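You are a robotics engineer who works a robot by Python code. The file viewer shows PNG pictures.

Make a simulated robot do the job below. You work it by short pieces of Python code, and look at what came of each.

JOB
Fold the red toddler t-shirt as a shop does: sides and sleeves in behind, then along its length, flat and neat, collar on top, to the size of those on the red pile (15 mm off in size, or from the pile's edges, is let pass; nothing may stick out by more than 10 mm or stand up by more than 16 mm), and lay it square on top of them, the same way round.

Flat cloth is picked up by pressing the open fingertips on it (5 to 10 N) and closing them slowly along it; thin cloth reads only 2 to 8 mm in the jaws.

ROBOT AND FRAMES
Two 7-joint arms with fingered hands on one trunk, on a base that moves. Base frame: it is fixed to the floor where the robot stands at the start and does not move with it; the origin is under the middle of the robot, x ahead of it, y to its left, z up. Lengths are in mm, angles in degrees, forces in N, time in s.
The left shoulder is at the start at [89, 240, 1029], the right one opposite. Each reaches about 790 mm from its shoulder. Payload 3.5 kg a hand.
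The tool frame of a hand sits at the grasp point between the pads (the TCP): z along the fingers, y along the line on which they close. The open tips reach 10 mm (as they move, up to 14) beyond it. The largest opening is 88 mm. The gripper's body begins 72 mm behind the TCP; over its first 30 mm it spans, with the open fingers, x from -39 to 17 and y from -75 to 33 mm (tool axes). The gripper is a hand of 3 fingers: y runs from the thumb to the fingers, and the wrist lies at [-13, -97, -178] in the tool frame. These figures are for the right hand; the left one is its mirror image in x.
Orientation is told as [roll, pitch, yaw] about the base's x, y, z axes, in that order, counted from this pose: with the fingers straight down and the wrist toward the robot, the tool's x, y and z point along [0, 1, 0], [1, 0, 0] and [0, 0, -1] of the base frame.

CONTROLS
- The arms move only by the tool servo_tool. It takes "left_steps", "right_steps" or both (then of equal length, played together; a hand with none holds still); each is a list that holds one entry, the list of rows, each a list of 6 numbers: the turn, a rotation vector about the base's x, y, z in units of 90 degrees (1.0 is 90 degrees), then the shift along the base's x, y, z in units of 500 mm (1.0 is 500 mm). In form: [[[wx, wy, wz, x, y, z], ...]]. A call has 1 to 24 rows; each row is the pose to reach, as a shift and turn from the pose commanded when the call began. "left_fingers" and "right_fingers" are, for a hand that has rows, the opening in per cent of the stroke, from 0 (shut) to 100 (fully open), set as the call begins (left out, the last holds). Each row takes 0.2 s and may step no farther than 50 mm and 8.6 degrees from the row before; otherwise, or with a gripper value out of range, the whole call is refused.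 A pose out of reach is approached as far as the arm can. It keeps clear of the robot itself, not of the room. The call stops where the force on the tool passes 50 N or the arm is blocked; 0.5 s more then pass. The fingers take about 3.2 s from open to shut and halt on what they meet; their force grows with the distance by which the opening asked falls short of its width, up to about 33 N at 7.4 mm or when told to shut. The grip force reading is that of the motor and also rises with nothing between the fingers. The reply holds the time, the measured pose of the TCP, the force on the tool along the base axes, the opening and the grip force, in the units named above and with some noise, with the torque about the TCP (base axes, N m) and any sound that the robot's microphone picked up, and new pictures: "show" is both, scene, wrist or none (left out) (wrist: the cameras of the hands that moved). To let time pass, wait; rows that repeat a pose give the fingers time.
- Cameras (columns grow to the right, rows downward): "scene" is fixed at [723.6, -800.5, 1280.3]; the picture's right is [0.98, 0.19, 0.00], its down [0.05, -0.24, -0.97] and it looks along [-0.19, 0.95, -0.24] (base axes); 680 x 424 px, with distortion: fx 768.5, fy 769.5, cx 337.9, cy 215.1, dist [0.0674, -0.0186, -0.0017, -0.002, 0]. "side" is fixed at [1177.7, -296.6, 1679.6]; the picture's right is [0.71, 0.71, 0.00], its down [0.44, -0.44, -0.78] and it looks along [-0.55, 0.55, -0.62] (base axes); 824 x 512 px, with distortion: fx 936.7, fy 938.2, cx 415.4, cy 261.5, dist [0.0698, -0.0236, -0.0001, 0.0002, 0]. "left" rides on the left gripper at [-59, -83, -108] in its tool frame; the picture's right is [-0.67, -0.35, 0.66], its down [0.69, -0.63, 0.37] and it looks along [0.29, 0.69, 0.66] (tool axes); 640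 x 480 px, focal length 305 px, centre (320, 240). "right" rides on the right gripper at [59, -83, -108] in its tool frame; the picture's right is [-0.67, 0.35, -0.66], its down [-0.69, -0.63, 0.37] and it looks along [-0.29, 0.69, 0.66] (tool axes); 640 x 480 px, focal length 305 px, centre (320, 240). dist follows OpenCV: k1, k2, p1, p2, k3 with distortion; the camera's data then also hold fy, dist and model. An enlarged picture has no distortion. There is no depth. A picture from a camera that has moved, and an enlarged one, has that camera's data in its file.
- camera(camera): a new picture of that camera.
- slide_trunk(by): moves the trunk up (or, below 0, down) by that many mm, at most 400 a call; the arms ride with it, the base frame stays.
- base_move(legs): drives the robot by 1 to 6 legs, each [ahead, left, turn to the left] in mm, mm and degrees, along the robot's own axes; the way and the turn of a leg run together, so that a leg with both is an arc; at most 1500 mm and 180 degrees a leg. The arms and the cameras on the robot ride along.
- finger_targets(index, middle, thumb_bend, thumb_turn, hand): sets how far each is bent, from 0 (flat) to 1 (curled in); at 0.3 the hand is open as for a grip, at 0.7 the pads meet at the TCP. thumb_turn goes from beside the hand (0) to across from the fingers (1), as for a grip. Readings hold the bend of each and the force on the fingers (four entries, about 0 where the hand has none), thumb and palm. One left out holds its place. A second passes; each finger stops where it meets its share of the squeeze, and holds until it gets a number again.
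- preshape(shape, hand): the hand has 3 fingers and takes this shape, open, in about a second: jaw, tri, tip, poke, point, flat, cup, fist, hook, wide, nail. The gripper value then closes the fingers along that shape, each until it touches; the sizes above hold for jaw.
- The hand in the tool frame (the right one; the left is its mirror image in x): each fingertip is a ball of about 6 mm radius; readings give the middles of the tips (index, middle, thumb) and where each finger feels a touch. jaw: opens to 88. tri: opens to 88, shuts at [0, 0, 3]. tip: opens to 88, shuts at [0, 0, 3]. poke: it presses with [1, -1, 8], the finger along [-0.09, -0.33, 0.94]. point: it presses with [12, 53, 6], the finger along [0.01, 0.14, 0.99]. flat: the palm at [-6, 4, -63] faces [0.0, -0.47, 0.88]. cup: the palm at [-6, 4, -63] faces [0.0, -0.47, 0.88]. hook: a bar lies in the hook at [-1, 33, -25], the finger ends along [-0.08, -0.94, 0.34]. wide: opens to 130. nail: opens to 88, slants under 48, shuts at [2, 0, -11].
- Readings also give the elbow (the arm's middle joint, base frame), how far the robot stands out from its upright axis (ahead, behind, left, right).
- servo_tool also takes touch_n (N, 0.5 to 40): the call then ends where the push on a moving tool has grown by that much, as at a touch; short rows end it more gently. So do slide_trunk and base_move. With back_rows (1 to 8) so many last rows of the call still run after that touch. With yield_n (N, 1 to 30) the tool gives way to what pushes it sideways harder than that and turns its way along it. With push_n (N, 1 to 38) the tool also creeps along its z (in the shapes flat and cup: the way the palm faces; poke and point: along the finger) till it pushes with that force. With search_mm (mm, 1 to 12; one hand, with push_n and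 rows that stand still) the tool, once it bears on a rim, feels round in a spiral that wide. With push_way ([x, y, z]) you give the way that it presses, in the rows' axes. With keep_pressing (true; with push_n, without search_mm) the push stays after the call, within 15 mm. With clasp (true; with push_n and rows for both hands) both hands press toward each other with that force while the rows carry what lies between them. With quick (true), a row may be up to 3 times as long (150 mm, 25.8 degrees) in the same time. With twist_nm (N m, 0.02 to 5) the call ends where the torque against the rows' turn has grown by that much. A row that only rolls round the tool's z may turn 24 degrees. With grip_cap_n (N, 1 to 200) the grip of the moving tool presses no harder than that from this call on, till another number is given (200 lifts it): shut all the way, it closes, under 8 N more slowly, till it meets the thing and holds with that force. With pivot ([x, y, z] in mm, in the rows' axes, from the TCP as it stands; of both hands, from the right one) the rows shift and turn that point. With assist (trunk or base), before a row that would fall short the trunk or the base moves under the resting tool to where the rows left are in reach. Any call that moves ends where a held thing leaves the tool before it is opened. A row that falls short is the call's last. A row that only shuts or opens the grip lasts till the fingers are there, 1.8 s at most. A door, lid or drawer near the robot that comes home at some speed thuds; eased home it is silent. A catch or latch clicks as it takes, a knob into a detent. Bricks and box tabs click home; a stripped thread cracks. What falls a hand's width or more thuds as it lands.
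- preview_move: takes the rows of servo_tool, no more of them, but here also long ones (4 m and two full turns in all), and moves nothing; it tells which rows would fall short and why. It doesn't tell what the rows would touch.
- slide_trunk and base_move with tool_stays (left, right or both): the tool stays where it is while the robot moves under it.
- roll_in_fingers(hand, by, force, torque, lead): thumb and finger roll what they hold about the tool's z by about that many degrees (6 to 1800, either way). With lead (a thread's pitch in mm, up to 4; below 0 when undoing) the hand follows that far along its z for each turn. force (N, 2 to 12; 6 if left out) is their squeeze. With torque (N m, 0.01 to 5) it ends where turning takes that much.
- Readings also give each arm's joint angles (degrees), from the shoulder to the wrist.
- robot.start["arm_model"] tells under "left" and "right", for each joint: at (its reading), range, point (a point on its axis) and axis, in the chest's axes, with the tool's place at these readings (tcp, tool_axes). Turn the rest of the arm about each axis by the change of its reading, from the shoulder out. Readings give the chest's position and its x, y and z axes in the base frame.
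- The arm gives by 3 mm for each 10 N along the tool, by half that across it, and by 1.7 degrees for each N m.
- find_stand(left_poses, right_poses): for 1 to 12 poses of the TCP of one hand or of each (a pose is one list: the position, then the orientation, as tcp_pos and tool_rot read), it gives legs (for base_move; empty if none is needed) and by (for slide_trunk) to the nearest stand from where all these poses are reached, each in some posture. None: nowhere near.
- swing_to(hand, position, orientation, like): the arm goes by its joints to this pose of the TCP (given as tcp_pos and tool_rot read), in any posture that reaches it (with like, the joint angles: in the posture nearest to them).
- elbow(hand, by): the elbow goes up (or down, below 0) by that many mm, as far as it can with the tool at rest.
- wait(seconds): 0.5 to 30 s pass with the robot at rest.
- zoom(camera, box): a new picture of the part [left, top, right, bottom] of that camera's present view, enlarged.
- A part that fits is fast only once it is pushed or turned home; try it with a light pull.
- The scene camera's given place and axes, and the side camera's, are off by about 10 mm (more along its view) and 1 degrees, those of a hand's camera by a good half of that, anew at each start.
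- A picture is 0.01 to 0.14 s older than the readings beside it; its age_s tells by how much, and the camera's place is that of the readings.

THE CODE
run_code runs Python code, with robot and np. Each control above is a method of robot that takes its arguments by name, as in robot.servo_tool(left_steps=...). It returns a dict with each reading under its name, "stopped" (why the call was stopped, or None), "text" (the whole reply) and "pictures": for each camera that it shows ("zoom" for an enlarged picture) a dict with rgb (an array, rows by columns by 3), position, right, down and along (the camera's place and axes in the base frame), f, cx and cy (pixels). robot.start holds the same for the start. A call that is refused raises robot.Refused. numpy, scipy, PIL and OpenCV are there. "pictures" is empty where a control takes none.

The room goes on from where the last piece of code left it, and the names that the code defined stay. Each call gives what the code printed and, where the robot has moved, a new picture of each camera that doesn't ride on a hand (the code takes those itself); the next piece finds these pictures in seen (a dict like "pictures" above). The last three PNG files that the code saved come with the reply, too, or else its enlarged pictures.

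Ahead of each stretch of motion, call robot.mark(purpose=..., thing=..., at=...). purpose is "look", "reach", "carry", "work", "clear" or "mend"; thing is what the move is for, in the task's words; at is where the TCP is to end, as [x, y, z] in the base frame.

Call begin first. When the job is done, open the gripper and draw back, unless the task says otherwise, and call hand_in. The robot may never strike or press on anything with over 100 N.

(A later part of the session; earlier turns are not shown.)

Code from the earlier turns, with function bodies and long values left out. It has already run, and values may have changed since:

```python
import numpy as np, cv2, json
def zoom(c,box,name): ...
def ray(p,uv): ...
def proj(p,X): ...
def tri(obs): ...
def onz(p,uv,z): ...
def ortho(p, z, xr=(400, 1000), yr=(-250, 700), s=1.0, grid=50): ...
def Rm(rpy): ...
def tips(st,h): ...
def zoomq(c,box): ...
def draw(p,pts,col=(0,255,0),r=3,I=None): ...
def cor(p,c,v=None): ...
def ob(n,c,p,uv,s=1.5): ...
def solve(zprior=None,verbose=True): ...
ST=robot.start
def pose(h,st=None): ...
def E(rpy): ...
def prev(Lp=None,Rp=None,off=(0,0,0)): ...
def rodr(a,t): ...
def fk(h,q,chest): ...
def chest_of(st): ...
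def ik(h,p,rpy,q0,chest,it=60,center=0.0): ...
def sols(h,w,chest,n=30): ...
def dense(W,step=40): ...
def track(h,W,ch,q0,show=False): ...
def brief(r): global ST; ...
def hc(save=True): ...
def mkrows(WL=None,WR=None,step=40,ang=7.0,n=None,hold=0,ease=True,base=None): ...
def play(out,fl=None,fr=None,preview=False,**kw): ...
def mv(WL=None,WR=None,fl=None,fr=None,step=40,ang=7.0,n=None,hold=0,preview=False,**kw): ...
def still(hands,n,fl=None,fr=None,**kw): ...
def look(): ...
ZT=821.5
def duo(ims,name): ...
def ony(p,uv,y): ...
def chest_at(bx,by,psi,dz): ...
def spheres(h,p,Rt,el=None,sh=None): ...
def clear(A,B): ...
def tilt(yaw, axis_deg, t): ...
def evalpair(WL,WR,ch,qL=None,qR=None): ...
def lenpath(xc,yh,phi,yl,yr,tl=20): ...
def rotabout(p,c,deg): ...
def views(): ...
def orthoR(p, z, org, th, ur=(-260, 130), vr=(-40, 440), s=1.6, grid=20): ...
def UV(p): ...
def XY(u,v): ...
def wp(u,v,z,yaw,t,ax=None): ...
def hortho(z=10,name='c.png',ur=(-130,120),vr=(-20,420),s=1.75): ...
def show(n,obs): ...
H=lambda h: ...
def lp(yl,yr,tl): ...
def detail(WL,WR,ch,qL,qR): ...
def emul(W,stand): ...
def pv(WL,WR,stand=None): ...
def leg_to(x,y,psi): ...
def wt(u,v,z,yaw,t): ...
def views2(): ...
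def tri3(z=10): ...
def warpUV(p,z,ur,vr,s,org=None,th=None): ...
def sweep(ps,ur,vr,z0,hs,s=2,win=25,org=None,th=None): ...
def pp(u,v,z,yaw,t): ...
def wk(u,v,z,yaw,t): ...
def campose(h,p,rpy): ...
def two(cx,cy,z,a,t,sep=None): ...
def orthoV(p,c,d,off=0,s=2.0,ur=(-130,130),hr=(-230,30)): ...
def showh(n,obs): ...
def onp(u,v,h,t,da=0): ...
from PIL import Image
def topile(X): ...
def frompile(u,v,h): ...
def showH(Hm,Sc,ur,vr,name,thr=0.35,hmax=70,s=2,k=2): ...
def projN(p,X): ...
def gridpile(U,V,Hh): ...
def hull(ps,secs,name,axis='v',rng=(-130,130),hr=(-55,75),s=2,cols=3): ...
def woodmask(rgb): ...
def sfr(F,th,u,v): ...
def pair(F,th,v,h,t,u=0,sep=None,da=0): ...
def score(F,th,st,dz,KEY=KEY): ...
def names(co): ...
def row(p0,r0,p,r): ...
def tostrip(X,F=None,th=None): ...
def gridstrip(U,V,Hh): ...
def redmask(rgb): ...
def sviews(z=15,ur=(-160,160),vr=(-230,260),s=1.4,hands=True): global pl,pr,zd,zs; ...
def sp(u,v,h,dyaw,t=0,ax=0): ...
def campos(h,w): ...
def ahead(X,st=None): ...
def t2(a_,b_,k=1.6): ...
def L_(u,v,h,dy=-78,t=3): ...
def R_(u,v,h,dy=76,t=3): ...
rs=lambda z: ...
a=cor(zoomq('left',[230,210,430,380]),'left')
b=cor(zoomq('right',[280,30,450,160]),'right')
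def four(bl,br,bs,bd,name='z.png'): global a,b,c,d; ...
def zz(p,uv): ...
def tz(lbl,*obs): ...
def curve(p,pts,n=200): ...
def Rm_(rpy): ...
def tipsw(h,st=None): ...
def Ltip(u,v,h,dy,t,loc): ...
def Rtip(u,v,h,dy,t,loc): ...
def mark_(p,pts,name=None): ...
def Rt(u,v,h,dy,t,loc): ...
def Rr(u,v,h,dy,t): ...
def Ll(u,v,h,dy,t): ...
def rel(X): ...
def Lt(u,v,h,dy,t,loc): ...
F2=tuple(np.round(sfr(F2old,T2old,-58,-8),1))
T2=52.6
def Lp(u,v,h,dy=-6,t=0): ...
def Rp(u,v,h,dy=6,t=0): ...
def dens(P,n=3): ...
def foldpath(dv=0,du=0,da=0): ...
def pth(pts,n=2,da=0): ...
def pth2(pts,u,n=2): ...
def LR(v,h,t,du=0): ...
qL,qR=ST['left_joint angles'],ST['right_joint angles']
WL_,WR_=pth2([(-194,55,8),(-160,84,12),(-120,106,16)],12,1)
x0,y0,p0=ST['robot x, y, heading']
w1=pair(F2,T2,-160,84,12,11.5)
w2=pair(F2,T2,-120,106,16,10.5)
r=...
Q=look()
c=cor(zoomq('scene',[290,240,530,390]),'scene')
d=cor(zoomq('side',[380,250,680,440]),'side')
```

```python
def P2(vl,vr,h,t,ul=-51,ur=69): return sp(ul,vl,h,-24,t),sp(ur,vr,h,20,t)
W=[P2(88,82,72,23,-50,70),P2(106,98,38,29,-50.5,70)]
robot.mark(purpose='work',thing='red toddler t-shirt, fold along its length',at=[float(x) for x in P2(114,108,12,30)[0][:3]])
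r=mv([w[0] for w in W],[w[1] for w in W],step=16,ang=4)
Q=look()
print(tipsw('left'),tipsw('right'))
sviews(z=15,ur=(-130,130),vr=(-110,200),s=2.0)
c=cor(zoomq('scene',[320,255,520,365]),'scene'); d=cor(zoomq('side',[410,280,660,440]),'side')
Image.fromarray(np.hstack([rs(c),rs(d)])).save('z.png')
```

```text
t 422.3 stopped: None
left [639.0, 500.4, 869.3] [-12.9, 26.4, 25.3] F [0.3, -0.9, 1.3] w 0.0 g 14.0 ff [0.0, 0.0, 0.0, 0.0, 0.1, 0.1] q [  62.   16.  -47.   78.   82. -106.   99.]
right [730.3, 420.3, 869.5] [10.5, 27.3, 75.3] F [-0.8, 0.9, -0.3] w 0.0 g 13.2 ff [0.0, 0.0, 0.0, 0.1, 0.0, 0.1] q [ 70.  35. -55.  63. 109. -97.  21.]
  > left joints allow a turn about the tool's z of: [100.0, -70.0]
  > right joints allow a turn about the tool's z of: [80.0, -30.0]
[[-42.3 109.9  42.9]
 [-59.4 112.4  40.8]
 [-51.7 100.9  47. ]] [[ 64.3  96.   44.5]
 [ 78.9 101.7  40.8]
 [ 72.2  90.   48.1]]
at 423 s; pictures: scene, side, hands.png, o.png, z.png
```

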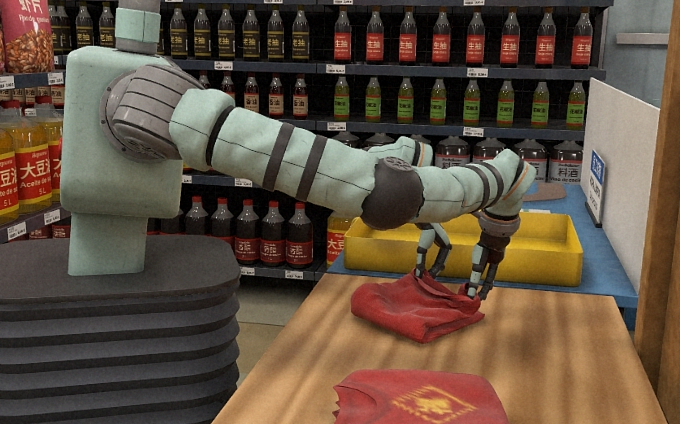

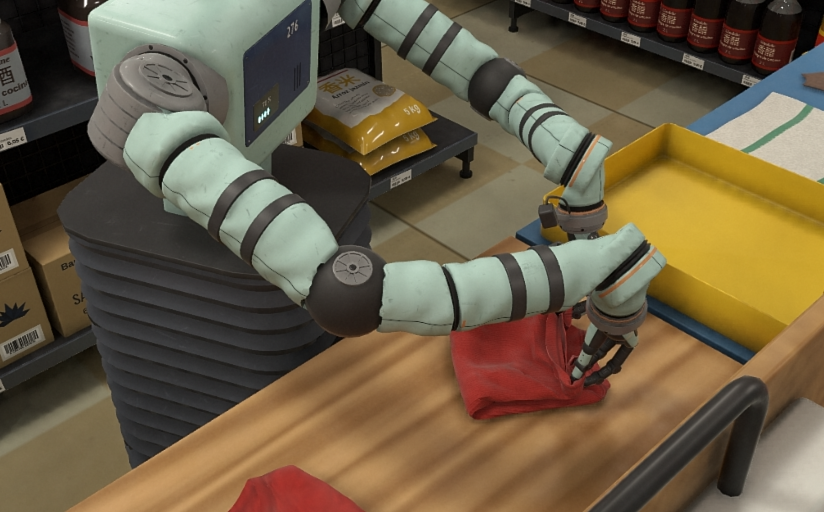

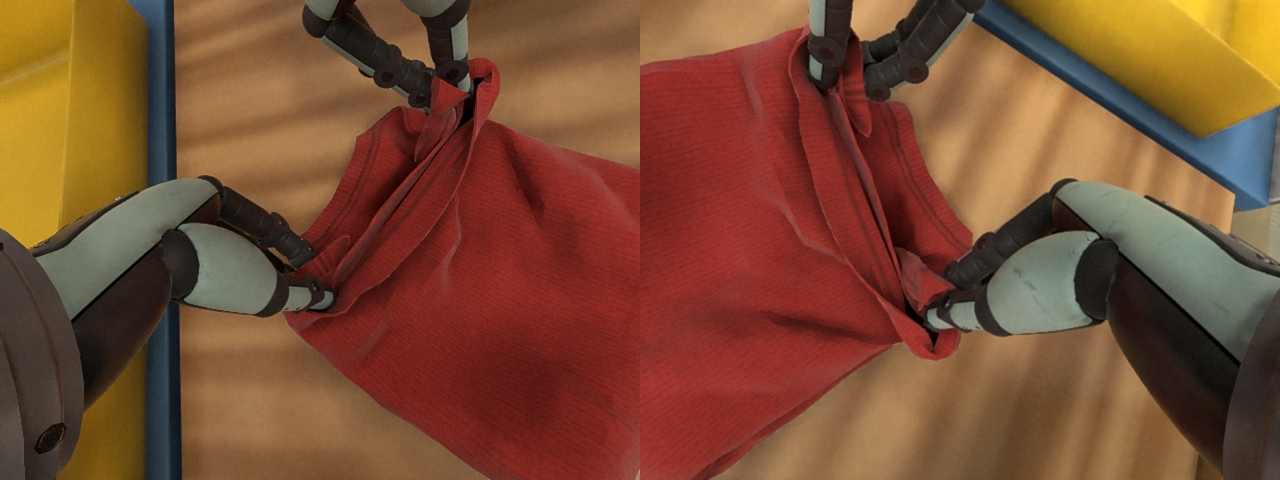

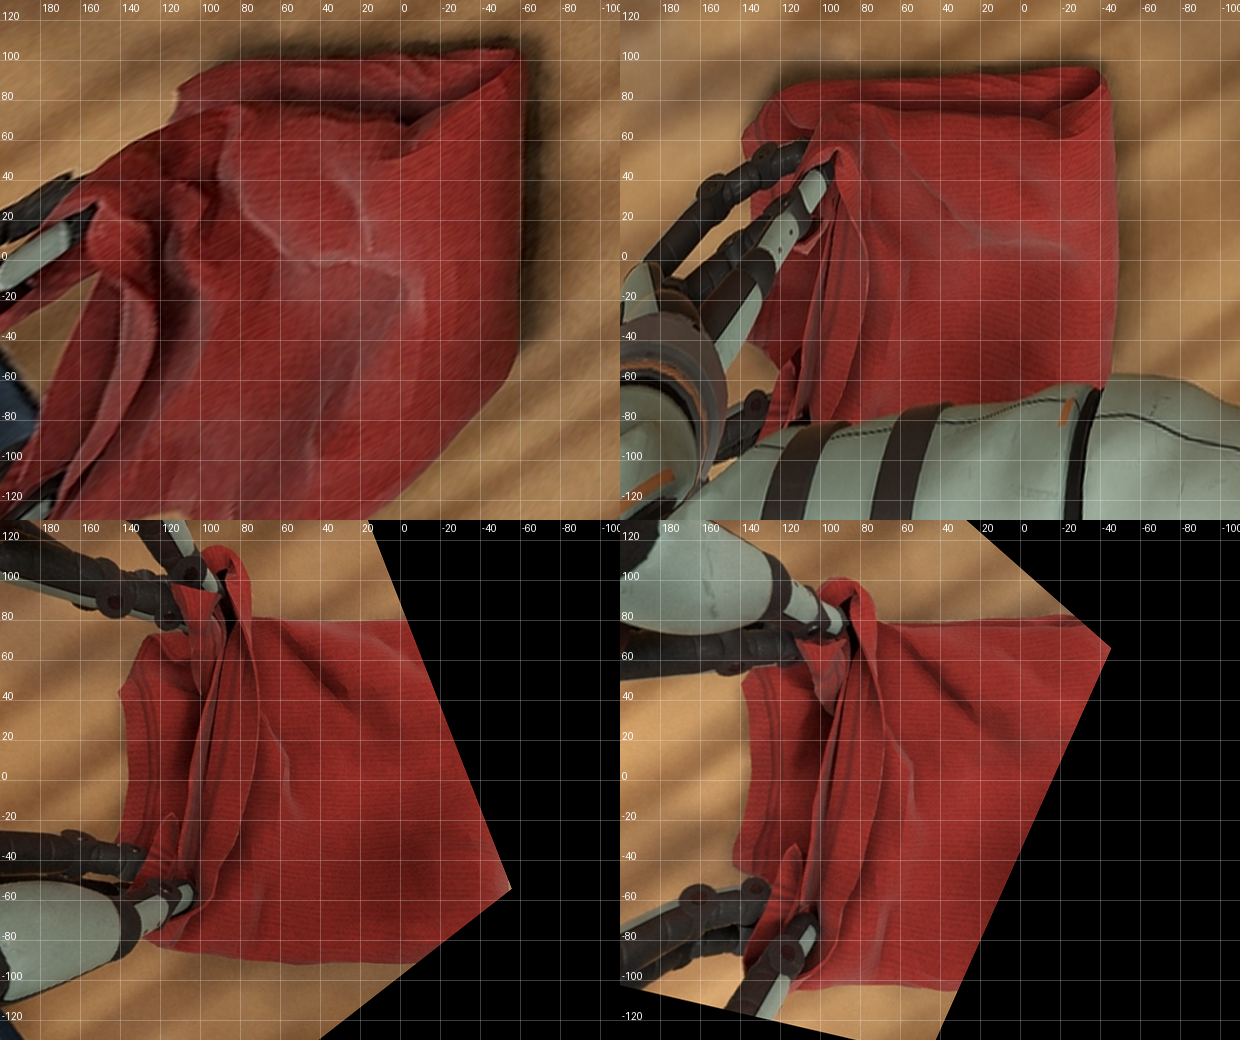

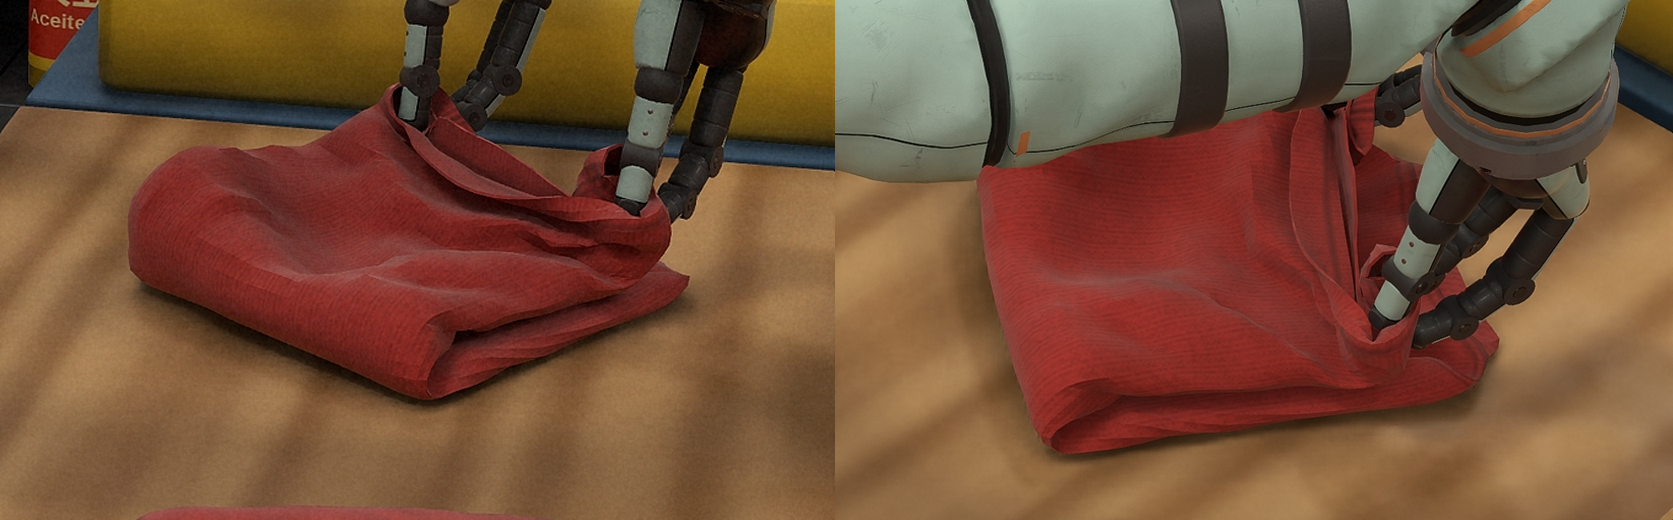

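```python
W=[P2(115,110,24,31,-49.5,70),P2(120,117,13,32,-49,70)]
r=mv([w[0] for w in W],[w[1] for w in W],step=10,ang=4)
Q=look()
print(tipsw('left'),tipsw('right'))
sviews(z=20,ur=(-130,130),vr=(-110,200),s=2.0)
c=cor(zoomq('scene',[320,255,520,365]),'scene'); d=cor(zoomq('side',[410,280,660,440]),'side')
Image.fromarray(np.hstack([rs(c),rs(d)])).save('z.png')
```

```text
t 424.2 stopped: None
left [649.4, 509.9, 845.2] [-14.1, 28.8, 25.1] F [0.9, -1.1, 1.0] w 0.0 g 14.1 ff [0.0, 0.0, 0.1, 0.0, 0.0, 0.1] q [  62.   15.  -46.   70.   80. -101.   92.]
right [742.0, 436.2, 844.6] [12.1, 29.7, 75.4] F [0.3, 0.0, 1.1] w 0.0 g 14.2 ff [0.0, 0.1, 0.0, 0.0, 0.0, 0.1] q [ 72.  26. -55.  46. 108. -97.  14.]
  > left joints allow a turn about the tool's z of: [90.0, -50.0]
  > right joints allow a turn about the tool's z of: [80.0, -10.0]
[[-39.8 123.6  18.6]
 [-56.9 125.9  16.4]
 [-49.2 114.7  23.1]] [[ 63.9 115.6  19.7]
 [ 78.5 121.   15.7]
 [ 71.8 109.7  23.6]]
at 425 s; pictures: scene, side, hands.png, o.png, z.png
```

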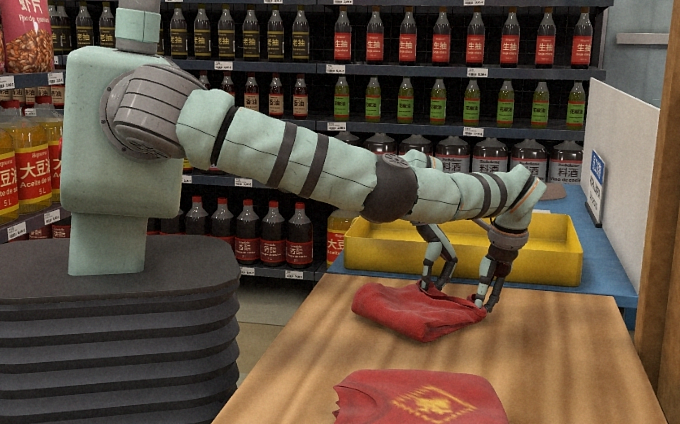

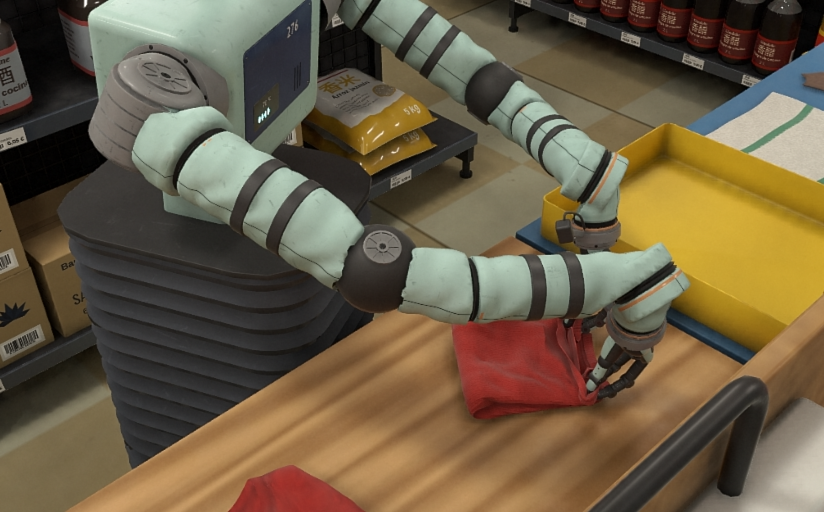

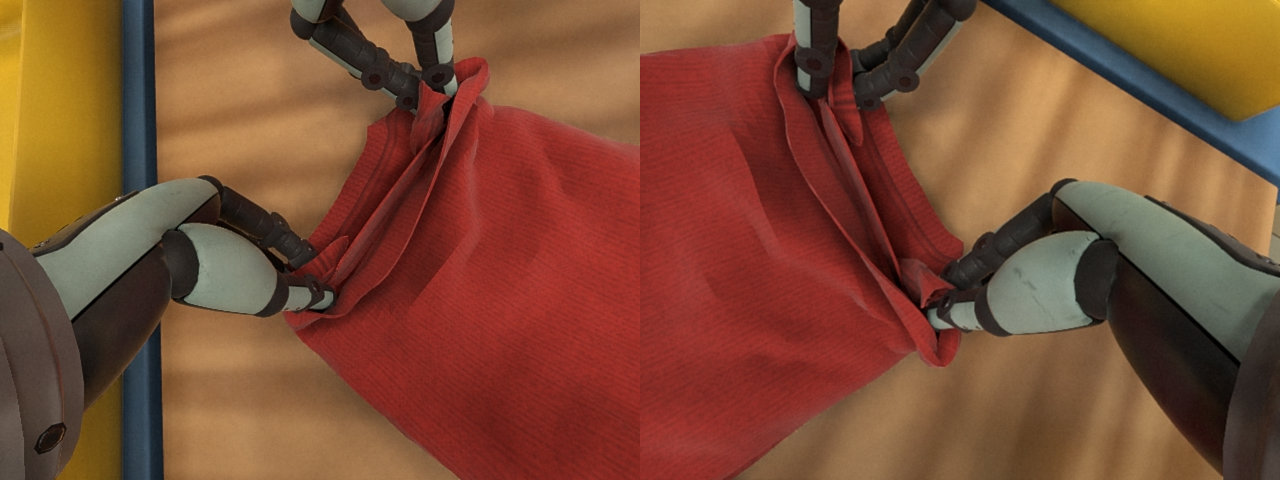

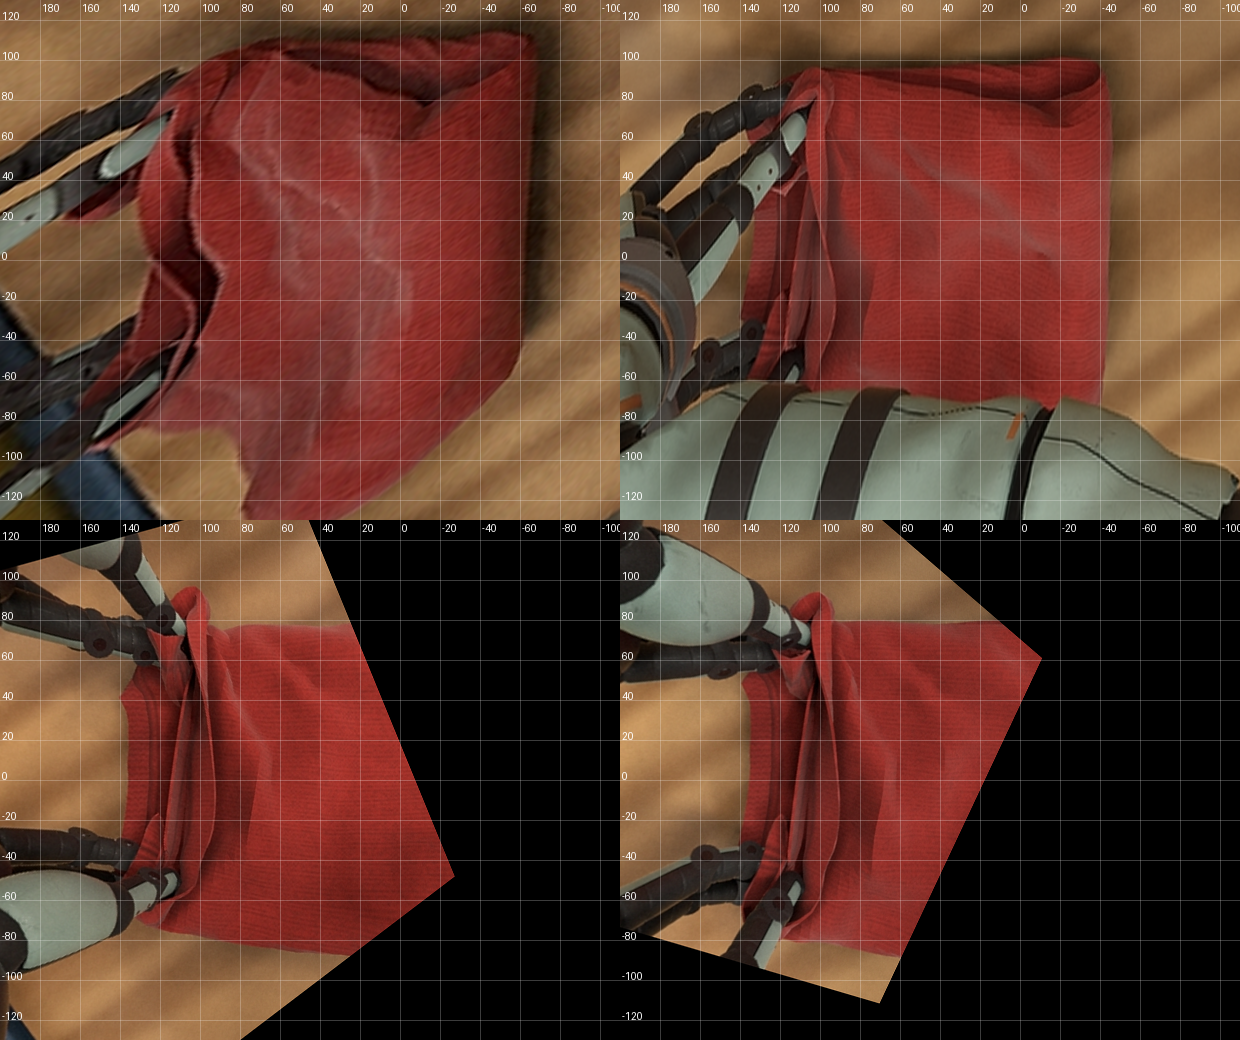

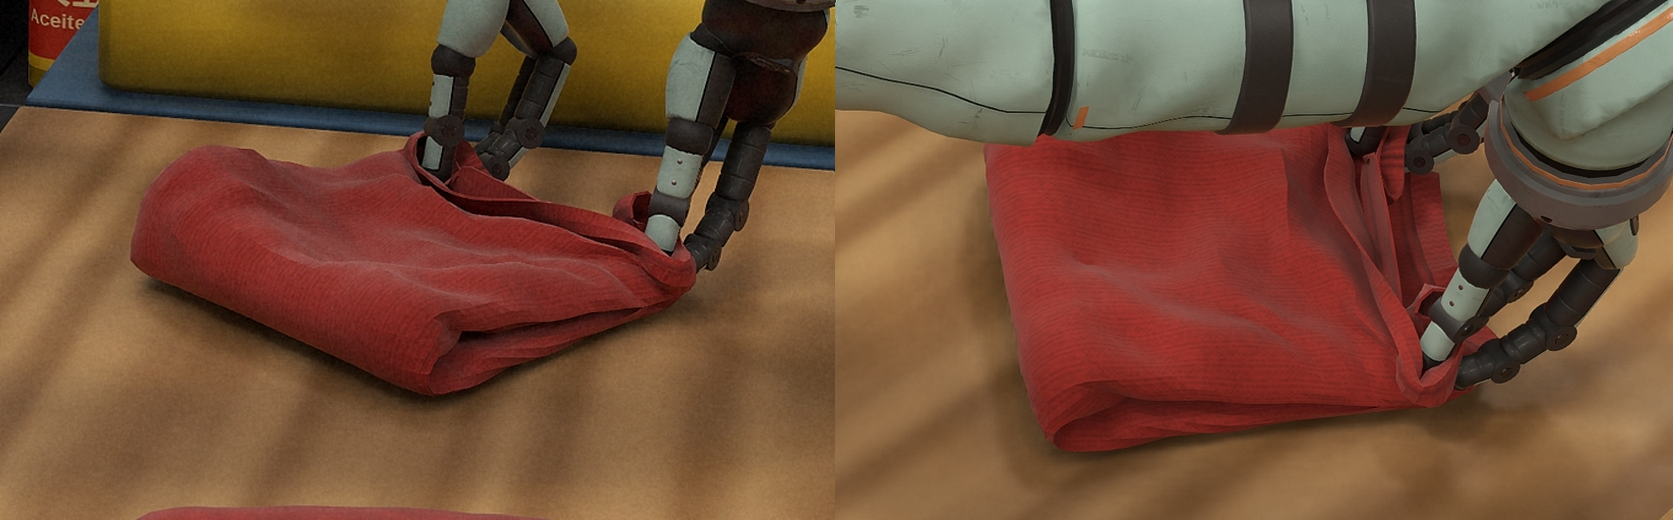

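```python
S=[(3,13.5,29),(6,13.5,26),(9,13.5,22),(15,13.5,18),(24,13.5,14),(34,14,11),(42,17,9),(45,30,8),(44,48,8)]
BL=np.array([sp(-49,120+dv,h,-24,t) for dv,h,t in S]); BR=np.array([sp(70,117+dv,h,20,t) for dv,h,t in S])
detail(BL[::2],BR[::2],chest_of(ST),ST['left_joint angles'],ST['right_joint angles'])
robot.mark(purpose='clear',thing='hem of the red toddler t-shirt',at=[float(x) for x in BL[-1][:3]])
r=play({'left':BL,'right':BR},fl=24,fr=24)
Q=look()
print(tipsw('left'),tipsw('right'))
sviews(z=20,ur=(-130,130),vr=(-110,200),s=2.0)
c=cor(zoomq('scene',[320,255,520,365]),'scene'); d=cor(zoomq('side',[410,280,660,440]),'side')
Image.fromarray(np.hstack([rs(c),rs(d)])).save('z.png')
```

```text
[651. 513. 845.] [  62.   15.  -46.   71.   78. -100.   91.] 0 38 [ 328.  242. -116.] | [ 71.  27. -55.  48. 106. -94.  12.] 0 46 | 18
[655. 518. 845.] [  62.   16.  -49.   75.   71. -100.   94.] 0 39 [ 327.  245. -118.] | [ 68.  31. -54.  57. 101. -86.  12.] 0 54 | 18
[664. 530. 845.] [ 62.  16. -52.  77.  64. -98.  96.] 0 39 [ 328.  248. -117.] | [ 65.  33. -52.  61.  96. -77.   9.] 0 56 | 18
[675. 544. 848.] [ 62.  17. -53.  77.  59. -97.  95.] 0 40 [ 329.  250. -113.] | [ 65.  32. -50.  61.  92. -72.   6.] 0 55 | 18
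[676. 545. 880.] [  64.   18.  -51.   80.   62. -102.   97.] 0 41 [ 334.  252. -102.] | [ 67.  34. -50.  65.  94. -75.   9.] 0 57 | 18
t 427.5 stopped: None
left [676.0, 546.2, 878.9] [-3.5, 7.2, 28.6] F [-0.3, 0.7, -0.4] w 22.7 g 0.1 ff [0.0, 0.0, 0.0, 0.1, 0.0, 0.0] q [  64.   18.  -51.   81.   62. -103.   98.]
right [769.0, 470.5, 879.0] [2.9, 7.7, 73.1] F [0.7, -0.3, 0.0] w 23.0 g 0.0 ff [0.1, 0.0, 0.0, 0.1, 0.0, 0.1] q [ 66.  34. -49.  66.  94. -75.   9.]
  > left joints allow a turn about the tool's z of: [110.0, -70.0]
  > right joints allow a turn about the tool's z of: [80.0, -40.0]
[[-38.3 177.3  52.6]
 [-50.9 183.1  51.5]
 [-56.9 147.2  57.7]] [[ 59.8 174.4  52.9]
 [ 73.1 179.4  51.9]
 [ 75.6 144.4  57.3]]
at 427 s; pictures: scene, side, hands.png, o.png, z.png
```

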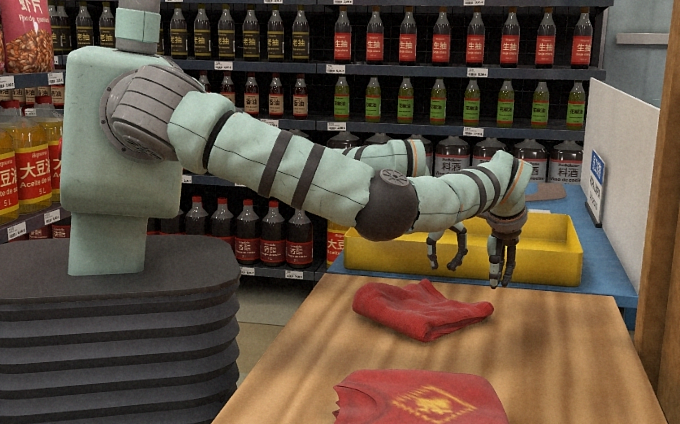

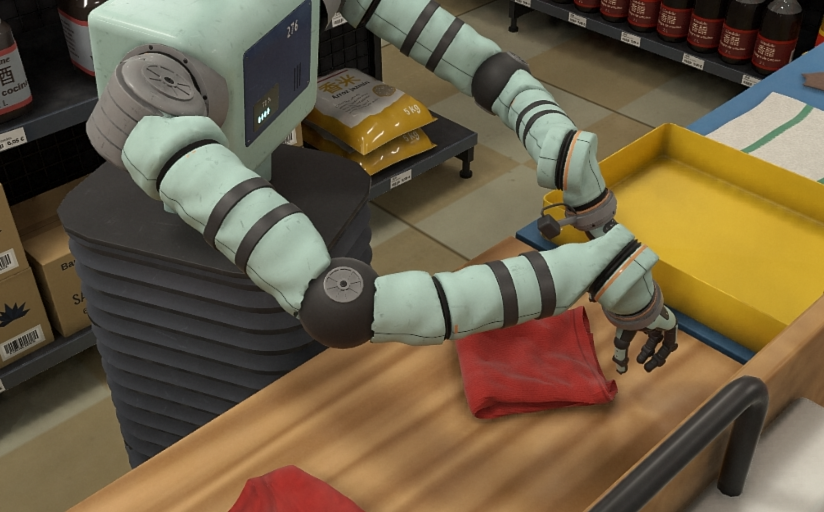

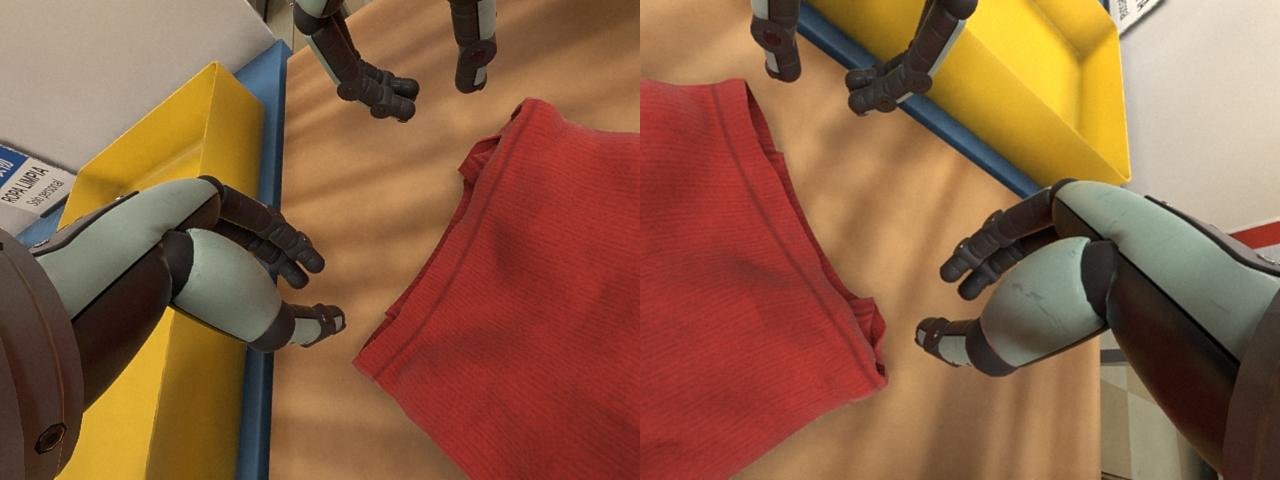

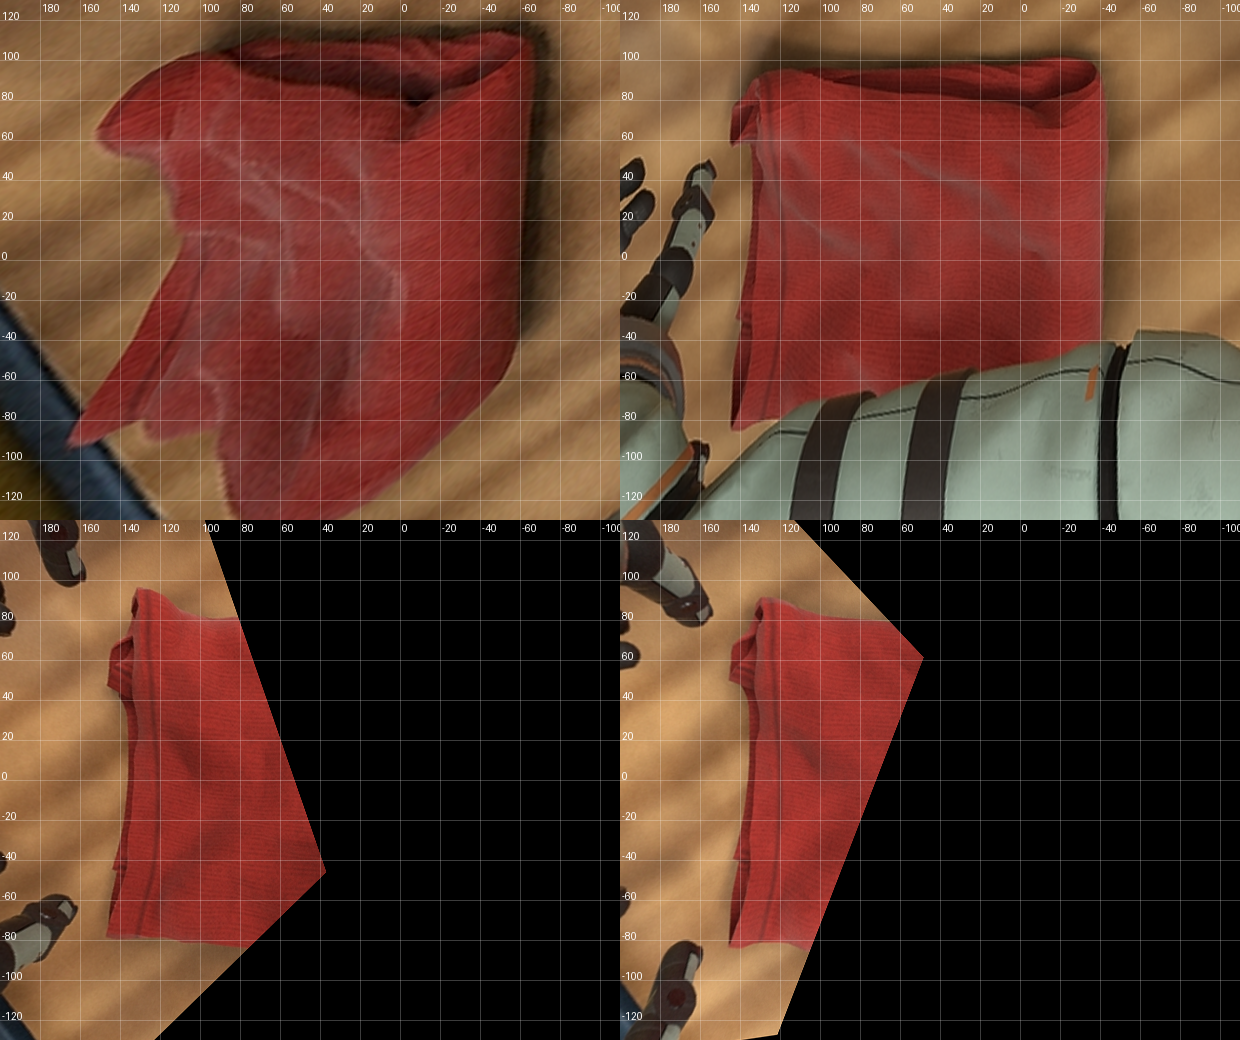

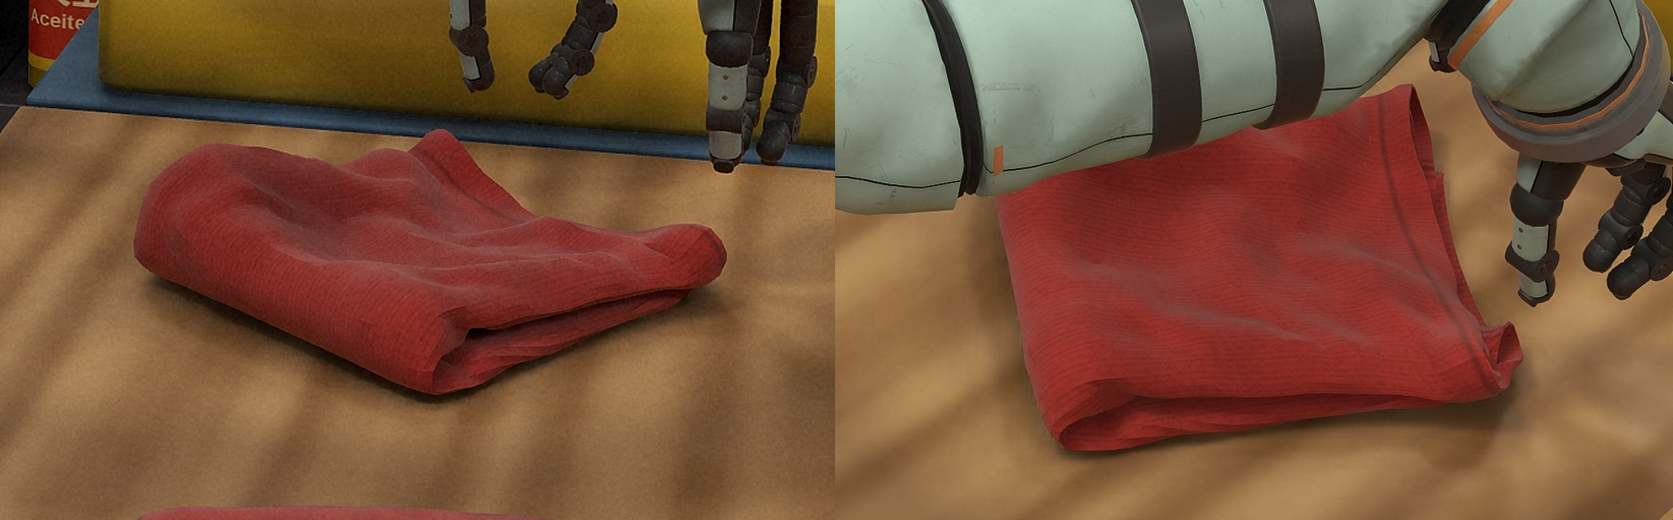

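```python
four([320,80,640,480],[0,60,280,480],[340,265,510,355],[440,295,640,430])
```

```text
at 427 s; pictures: z.png
```

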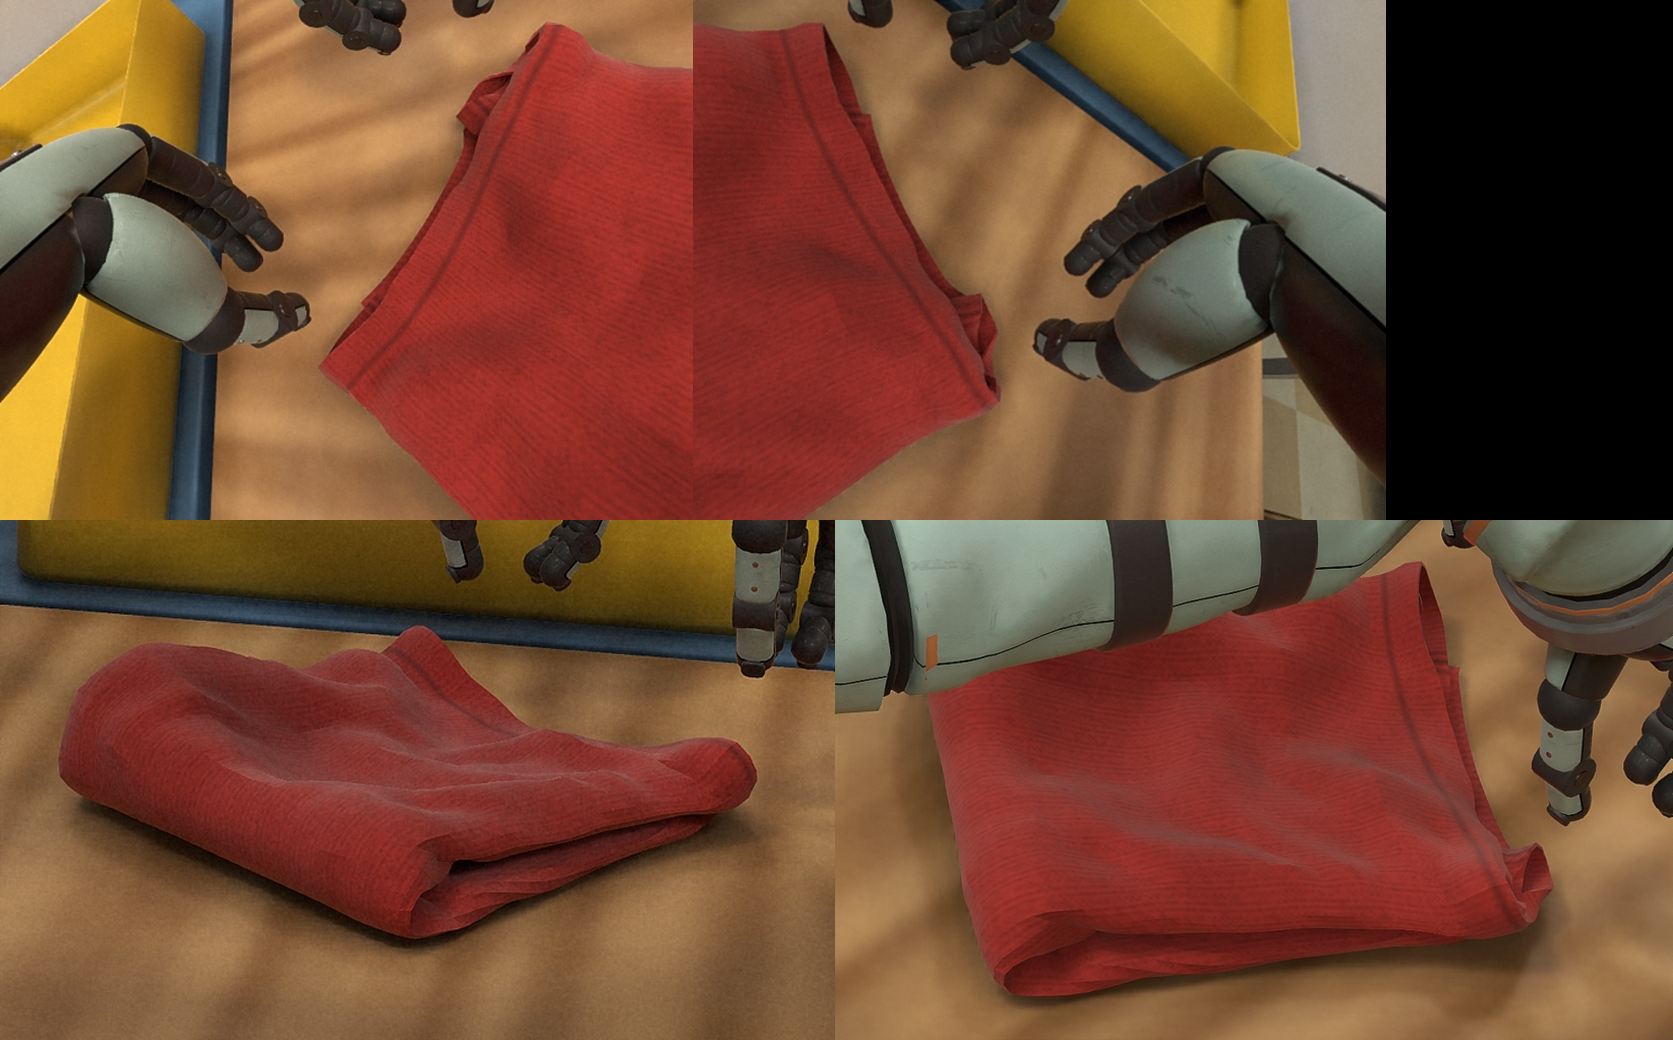

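```python
tz('L hem corner',(a,(319,368)),(b,(823-693,25)),(c,(425,106)),(d,(1422-835,42)))
tz('L neck',(a,(361,303)),(b,(871-693,114)),(d,(1459-835,147)))
tz('R flap tab',(a,(457,117)),(b,(981-693,295)),(d,(1538-835,323)))
tz('R hem corner',(a,(548,23)),(b,(999-693,400)),(d,(1530-835,405)))
tz('R fold bottom',(c,(415,418)),(d,(1008-835,473)))
tz('R fold top',(c,(425,328)),(d,(1060-835,393)))
for uv in [(60,255),(75,178),(140,124),(200,128)]:
    p,dv=None,None
    print(uv,[tostrip(onz(*zz(c,uv),ZT+z)) for z in (10,20,30,40,50,60)])
```

```text
L hem corner [-73.8 142.2  29.3] [1.6, 0.9, 3.2, 1.3]
L neck [-46.5 150.    4.1] [0.7, 0.9, 1.1]
R flap tab [ 50.7 148.3  13. ] [0.9, 0.6, 0.8]
R hem corner [ 92.9 130.3  21.3] [1.6, 2.1, 1.0]
R fold bottom [ 84.2 -33.9   3.5] [0.5, 0.5]
R fold top [ 71.4 -15.7  24.5] [0.1, 0.1]
(60, 255) [array([-79. , -32.1,  10. ]), array([-59.2, -50.8,  20. ]), array([-39.4, -69.5,  30. ]), array([-19.5, -88.2,  40. ]), array([   0.3, -106.9,   50. ]), array([  20.1, -125.6,   60. ])]
(75, 178) [array([-134.3,   26.7,   10. ]), array([-113.2,    6.7,   20. ]), array([-92.2, -13.3,  30. ]), array([-71.1, -33.3,  40. ]), array([-50.1, -53.3,  50. ]), array([-29. , -73.3,  60. ])]
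(140, 124) [array([-164.1,   88.4,   10. ]), array([-142.4,   67. ,   20. ]), array([-120.7,   45.6,   30. ]), array([-99. ,  24.3,  40. ]), array([-77.2,   2.9,  50. ]), array([-55.5, -18.5,  60. ])]
(200, 128) [array([-146.2,  102.6,   10. ]), array([-124.9,   80.9,   20. ]), array([-103.6,   59.2,   30. ]), array([-82.3,  37.5,  40. ]), array([-60.9,  15.8,  50. ]), array([-39.6,  -5.9,  60. ])]
at 427 s; pictures: none, as the robot has not moved
```

```python
lF=[-2,90,-17]   # middle of the flat fingertips, estimated
def Rf(u,v,h,dy=90,t=-18,loc=None): return Rt(u,v,h,dy,t,lF if loc is None else loc)
def parts(w,hand='right'):
    s=1 if hand=='right' else -1
    Rw=Rm_(w[3:]); return {k:list(tostrip(np.array(w[:3])+Rw@(np.array(x)*[s,1,1]))) for k,x in dict(palm=[-6,4,-63],cam=[59,-83,-108],wrist=[-13,-97,-178]).items()}
cl=list(np.concatenate(pose('left'))); cr=list(np.concatenate(pose('right')))
for dy in (90,80):
    WR=[cr,Rf(-10,110,75,50,-5),Rf(-75,-22,70,dy,-16),Rf(-75,-22,3,dy,-16),Rf(0,-26,3,dy,-16)]
    detail([cl]*5,WR,chest_of(ST),ST['left_joint angles'],ST['right_joint angles'])
    for w in WR[2:]: print(np.round(w),parts(w))
qR=ST['right_joint angles']
for w in WR:
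    qR,e,m,el=ik('right',np.array(w[:3]),np.array(w[3:]),qR,chest_of(ST),it=40); print(np.round(el))
```

```text
[676. 546. 879.] [  64.   18.  -51.   80.   62. -102.   97.] 0 41 [ 333.  253. -104.] | [ 66.  34. -49.  64.  94. -75.   8.] 0 57 | 19
[676. 546. 879.] [  64.   18.  -51.   80.   62. -102.   97.] 0 41 [ 333.  253. -104.] | [ 47.  49. -39.  91. 111. -74. -24.] 0 53 | 56
[676. 546. 879.] [  64.   18.  -51.   80.   62. -102.   97.] 0 41 [ 333.  253. -104.] | [  43.   44.  -38.   86.  140. -103.  -52.] 0 24 | 82
[676. 546. 879.] [  64.   18.  -51.   80.   62. -102.   97.] 0 41 [ 333.  253. -104.] | [  39.   38.  -38.   76.  134. -102.  -60.] 0 30 | 118
[676. 546. 879.] [  64.   18.  -51.   80.   62. -102.   97.] 0 41 [ 333.  253. -104.] | [  41.   38.  -30.   63.  140. -117.  -63.] 0 24 | 167
[606. 362. 856.   0. -16. 143.] {'palm': [np.float64(20.3), np.float64(-18.0), np.float64(96.5)], 'cam': [np.float64(116.4), np.float64(-83.0), np.float64(115.8)], 'wrist': [np.float64(149.1), np.float64(-11.0), np.float64(179.2)]}
[606. 362. 789.   0. -16. 143.] {'palm': [np.float64(20.3), np.float64(-18.0), np.float64(29.5)], 'cam': [np.float64(116.4), np.float64(-83.0), np.float64(48.8)], 'wrist': [np.float64(149.1), np.float64(-11.0), np.float64(112.2)]}
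[663. 313. 789.   0. -16. 143.] {'palm': [np.float64(95.3), np.float64(-22.0), np.float64(29.5)], 'cam': [np.float64(191.4), np.float64(-87.0), np.float64(48.8)], 'wrist': [np.float64(224.1), np.float64(-15.0), np.float64(112.2)]}
[676. 546. 879.] [  64.   18.  -51.   80.   62. -102.   97.] 0 41 [ 333.  253. -104.] | [ 66.  34. -49.  64.  94. -75.   8.] 0 57 | 19
[676. 546. 879.] [  64.   18.  -51.   80.   62. -102.   97.] 0 41 [ 333.  253. -104.] | [ 47.  49. -39.  91. 111. -74. -24.] 0 53 | 56
[676. 546. 879.] [  64.   18.  -51.   80.   62. -102.   97.] 0 41 [ 333.  253. -104.] | [ 38.  50. -37.  96. 134. -88. -50.] 0 30 | 96
[676. 546. 879.] [  64.   18.  -51.   80.   62. -102.   97.] 0 41 [ 333.  253. -104.] | [ 34.  44. -39.  86. 130. -88. -59.] 0 34 | 133
[676. 546. 879.] [  64.   18.  -51.   80.   62. -102.   97.] 0 41 [ 333.  253. -104.] | [  36.   45.  -33.   74.  138. -101.  -64.] 0 26 | 174
[596. 352. 856.   0. -16. 133.] {'palm': [np.float64(19.6), np.float64(-34.6), np.float64(96.5)], 'cam': [np.float64(102.9), np.float64(-115.3), np.float64(115.8)], 'wrist': [np.float64(147.6), np.float64(-50.1), np.float64(179.2)]}
[596. 352. 789.   0. -16. 133.] {'palm': [np.float64(19.6), np.float64(-34.6), np.float64(29.5)], 'cam': [np.float64(102.9), np.float64(-115.3), np.float64(48.8)], 'wrist': [np.float64(147.6), np.float64(-50.1), np.float64(112.2)]}
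[653. 303. 789.   0. -16. 133.] {'palm': [np.float64(94.6), np.float64(-38.6), np.float64(29.5)], 'cam': [np.float64(177.9), np.float64(-119.3), np.float64(48.8)], 'wrist': [np.float64(222.6), np.float64(-54.1), np.float64(112.2)]}
[ 609.  157. 1070.]
[ 581.   40. 1035.]
[ 553.   10. 1009.]
[536.  26. 979.]
[544.  25. 989.]
at 427 s; pictures: none, as the robot has not moved
```

```python
robot.mark(purpose='reach',thing='length fold of the red toddler t-shirt',at=[float(x) for x in Rf(-75,-22,70,90,-16)[:3]])
r=robot.preshape(shape='flat',hand='right');brief(r)
print(ST['right_fingertips'],ST['right_bend'])
tp=np.array(ST['right_fingertips']); lF=list((tp[0]+tp[1])/2); print(lF,tipsw('right'))
```

```text
t 428.4 stopped: None
left [676.4, 545.8, 879.2] [-3.5, 7.2, 28.6] F [-0.4, 0.2, -0.1] w 22.7 g 0.1 ff [0.1, 0.1, 0.0, 0.1, 0.0, 0.0] q [  64.   18.  -51.   81.   62. -103.   98.]
right [768.2, 471.0, 879.4] [2.9, 7.7, 73.1] F [0.5, -0.6, 0.5] w 80.6 g 0.0 ff [0.0, 0.1, 0.0, 0.1, 0.0, 0.1] q [ 66.  34. -49.  66.  94. -76.  10.]
[[9.5, 76.2, -16.1], [-8.1, 83.2, -10.1], [38.6, 45.8, -38.8]] [0.05, 0.06, 0.34, 0.22]
[np.float64(0.7000000000000002), np.float64(79.7), np.float64(-13.100000000000001)] [[ 34.1 230.6  64.1]
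 [ 48.2 242.3  56.3]
 [ 17.4 195.7  92.1]]
at 428 s; pictures: scene, side
```

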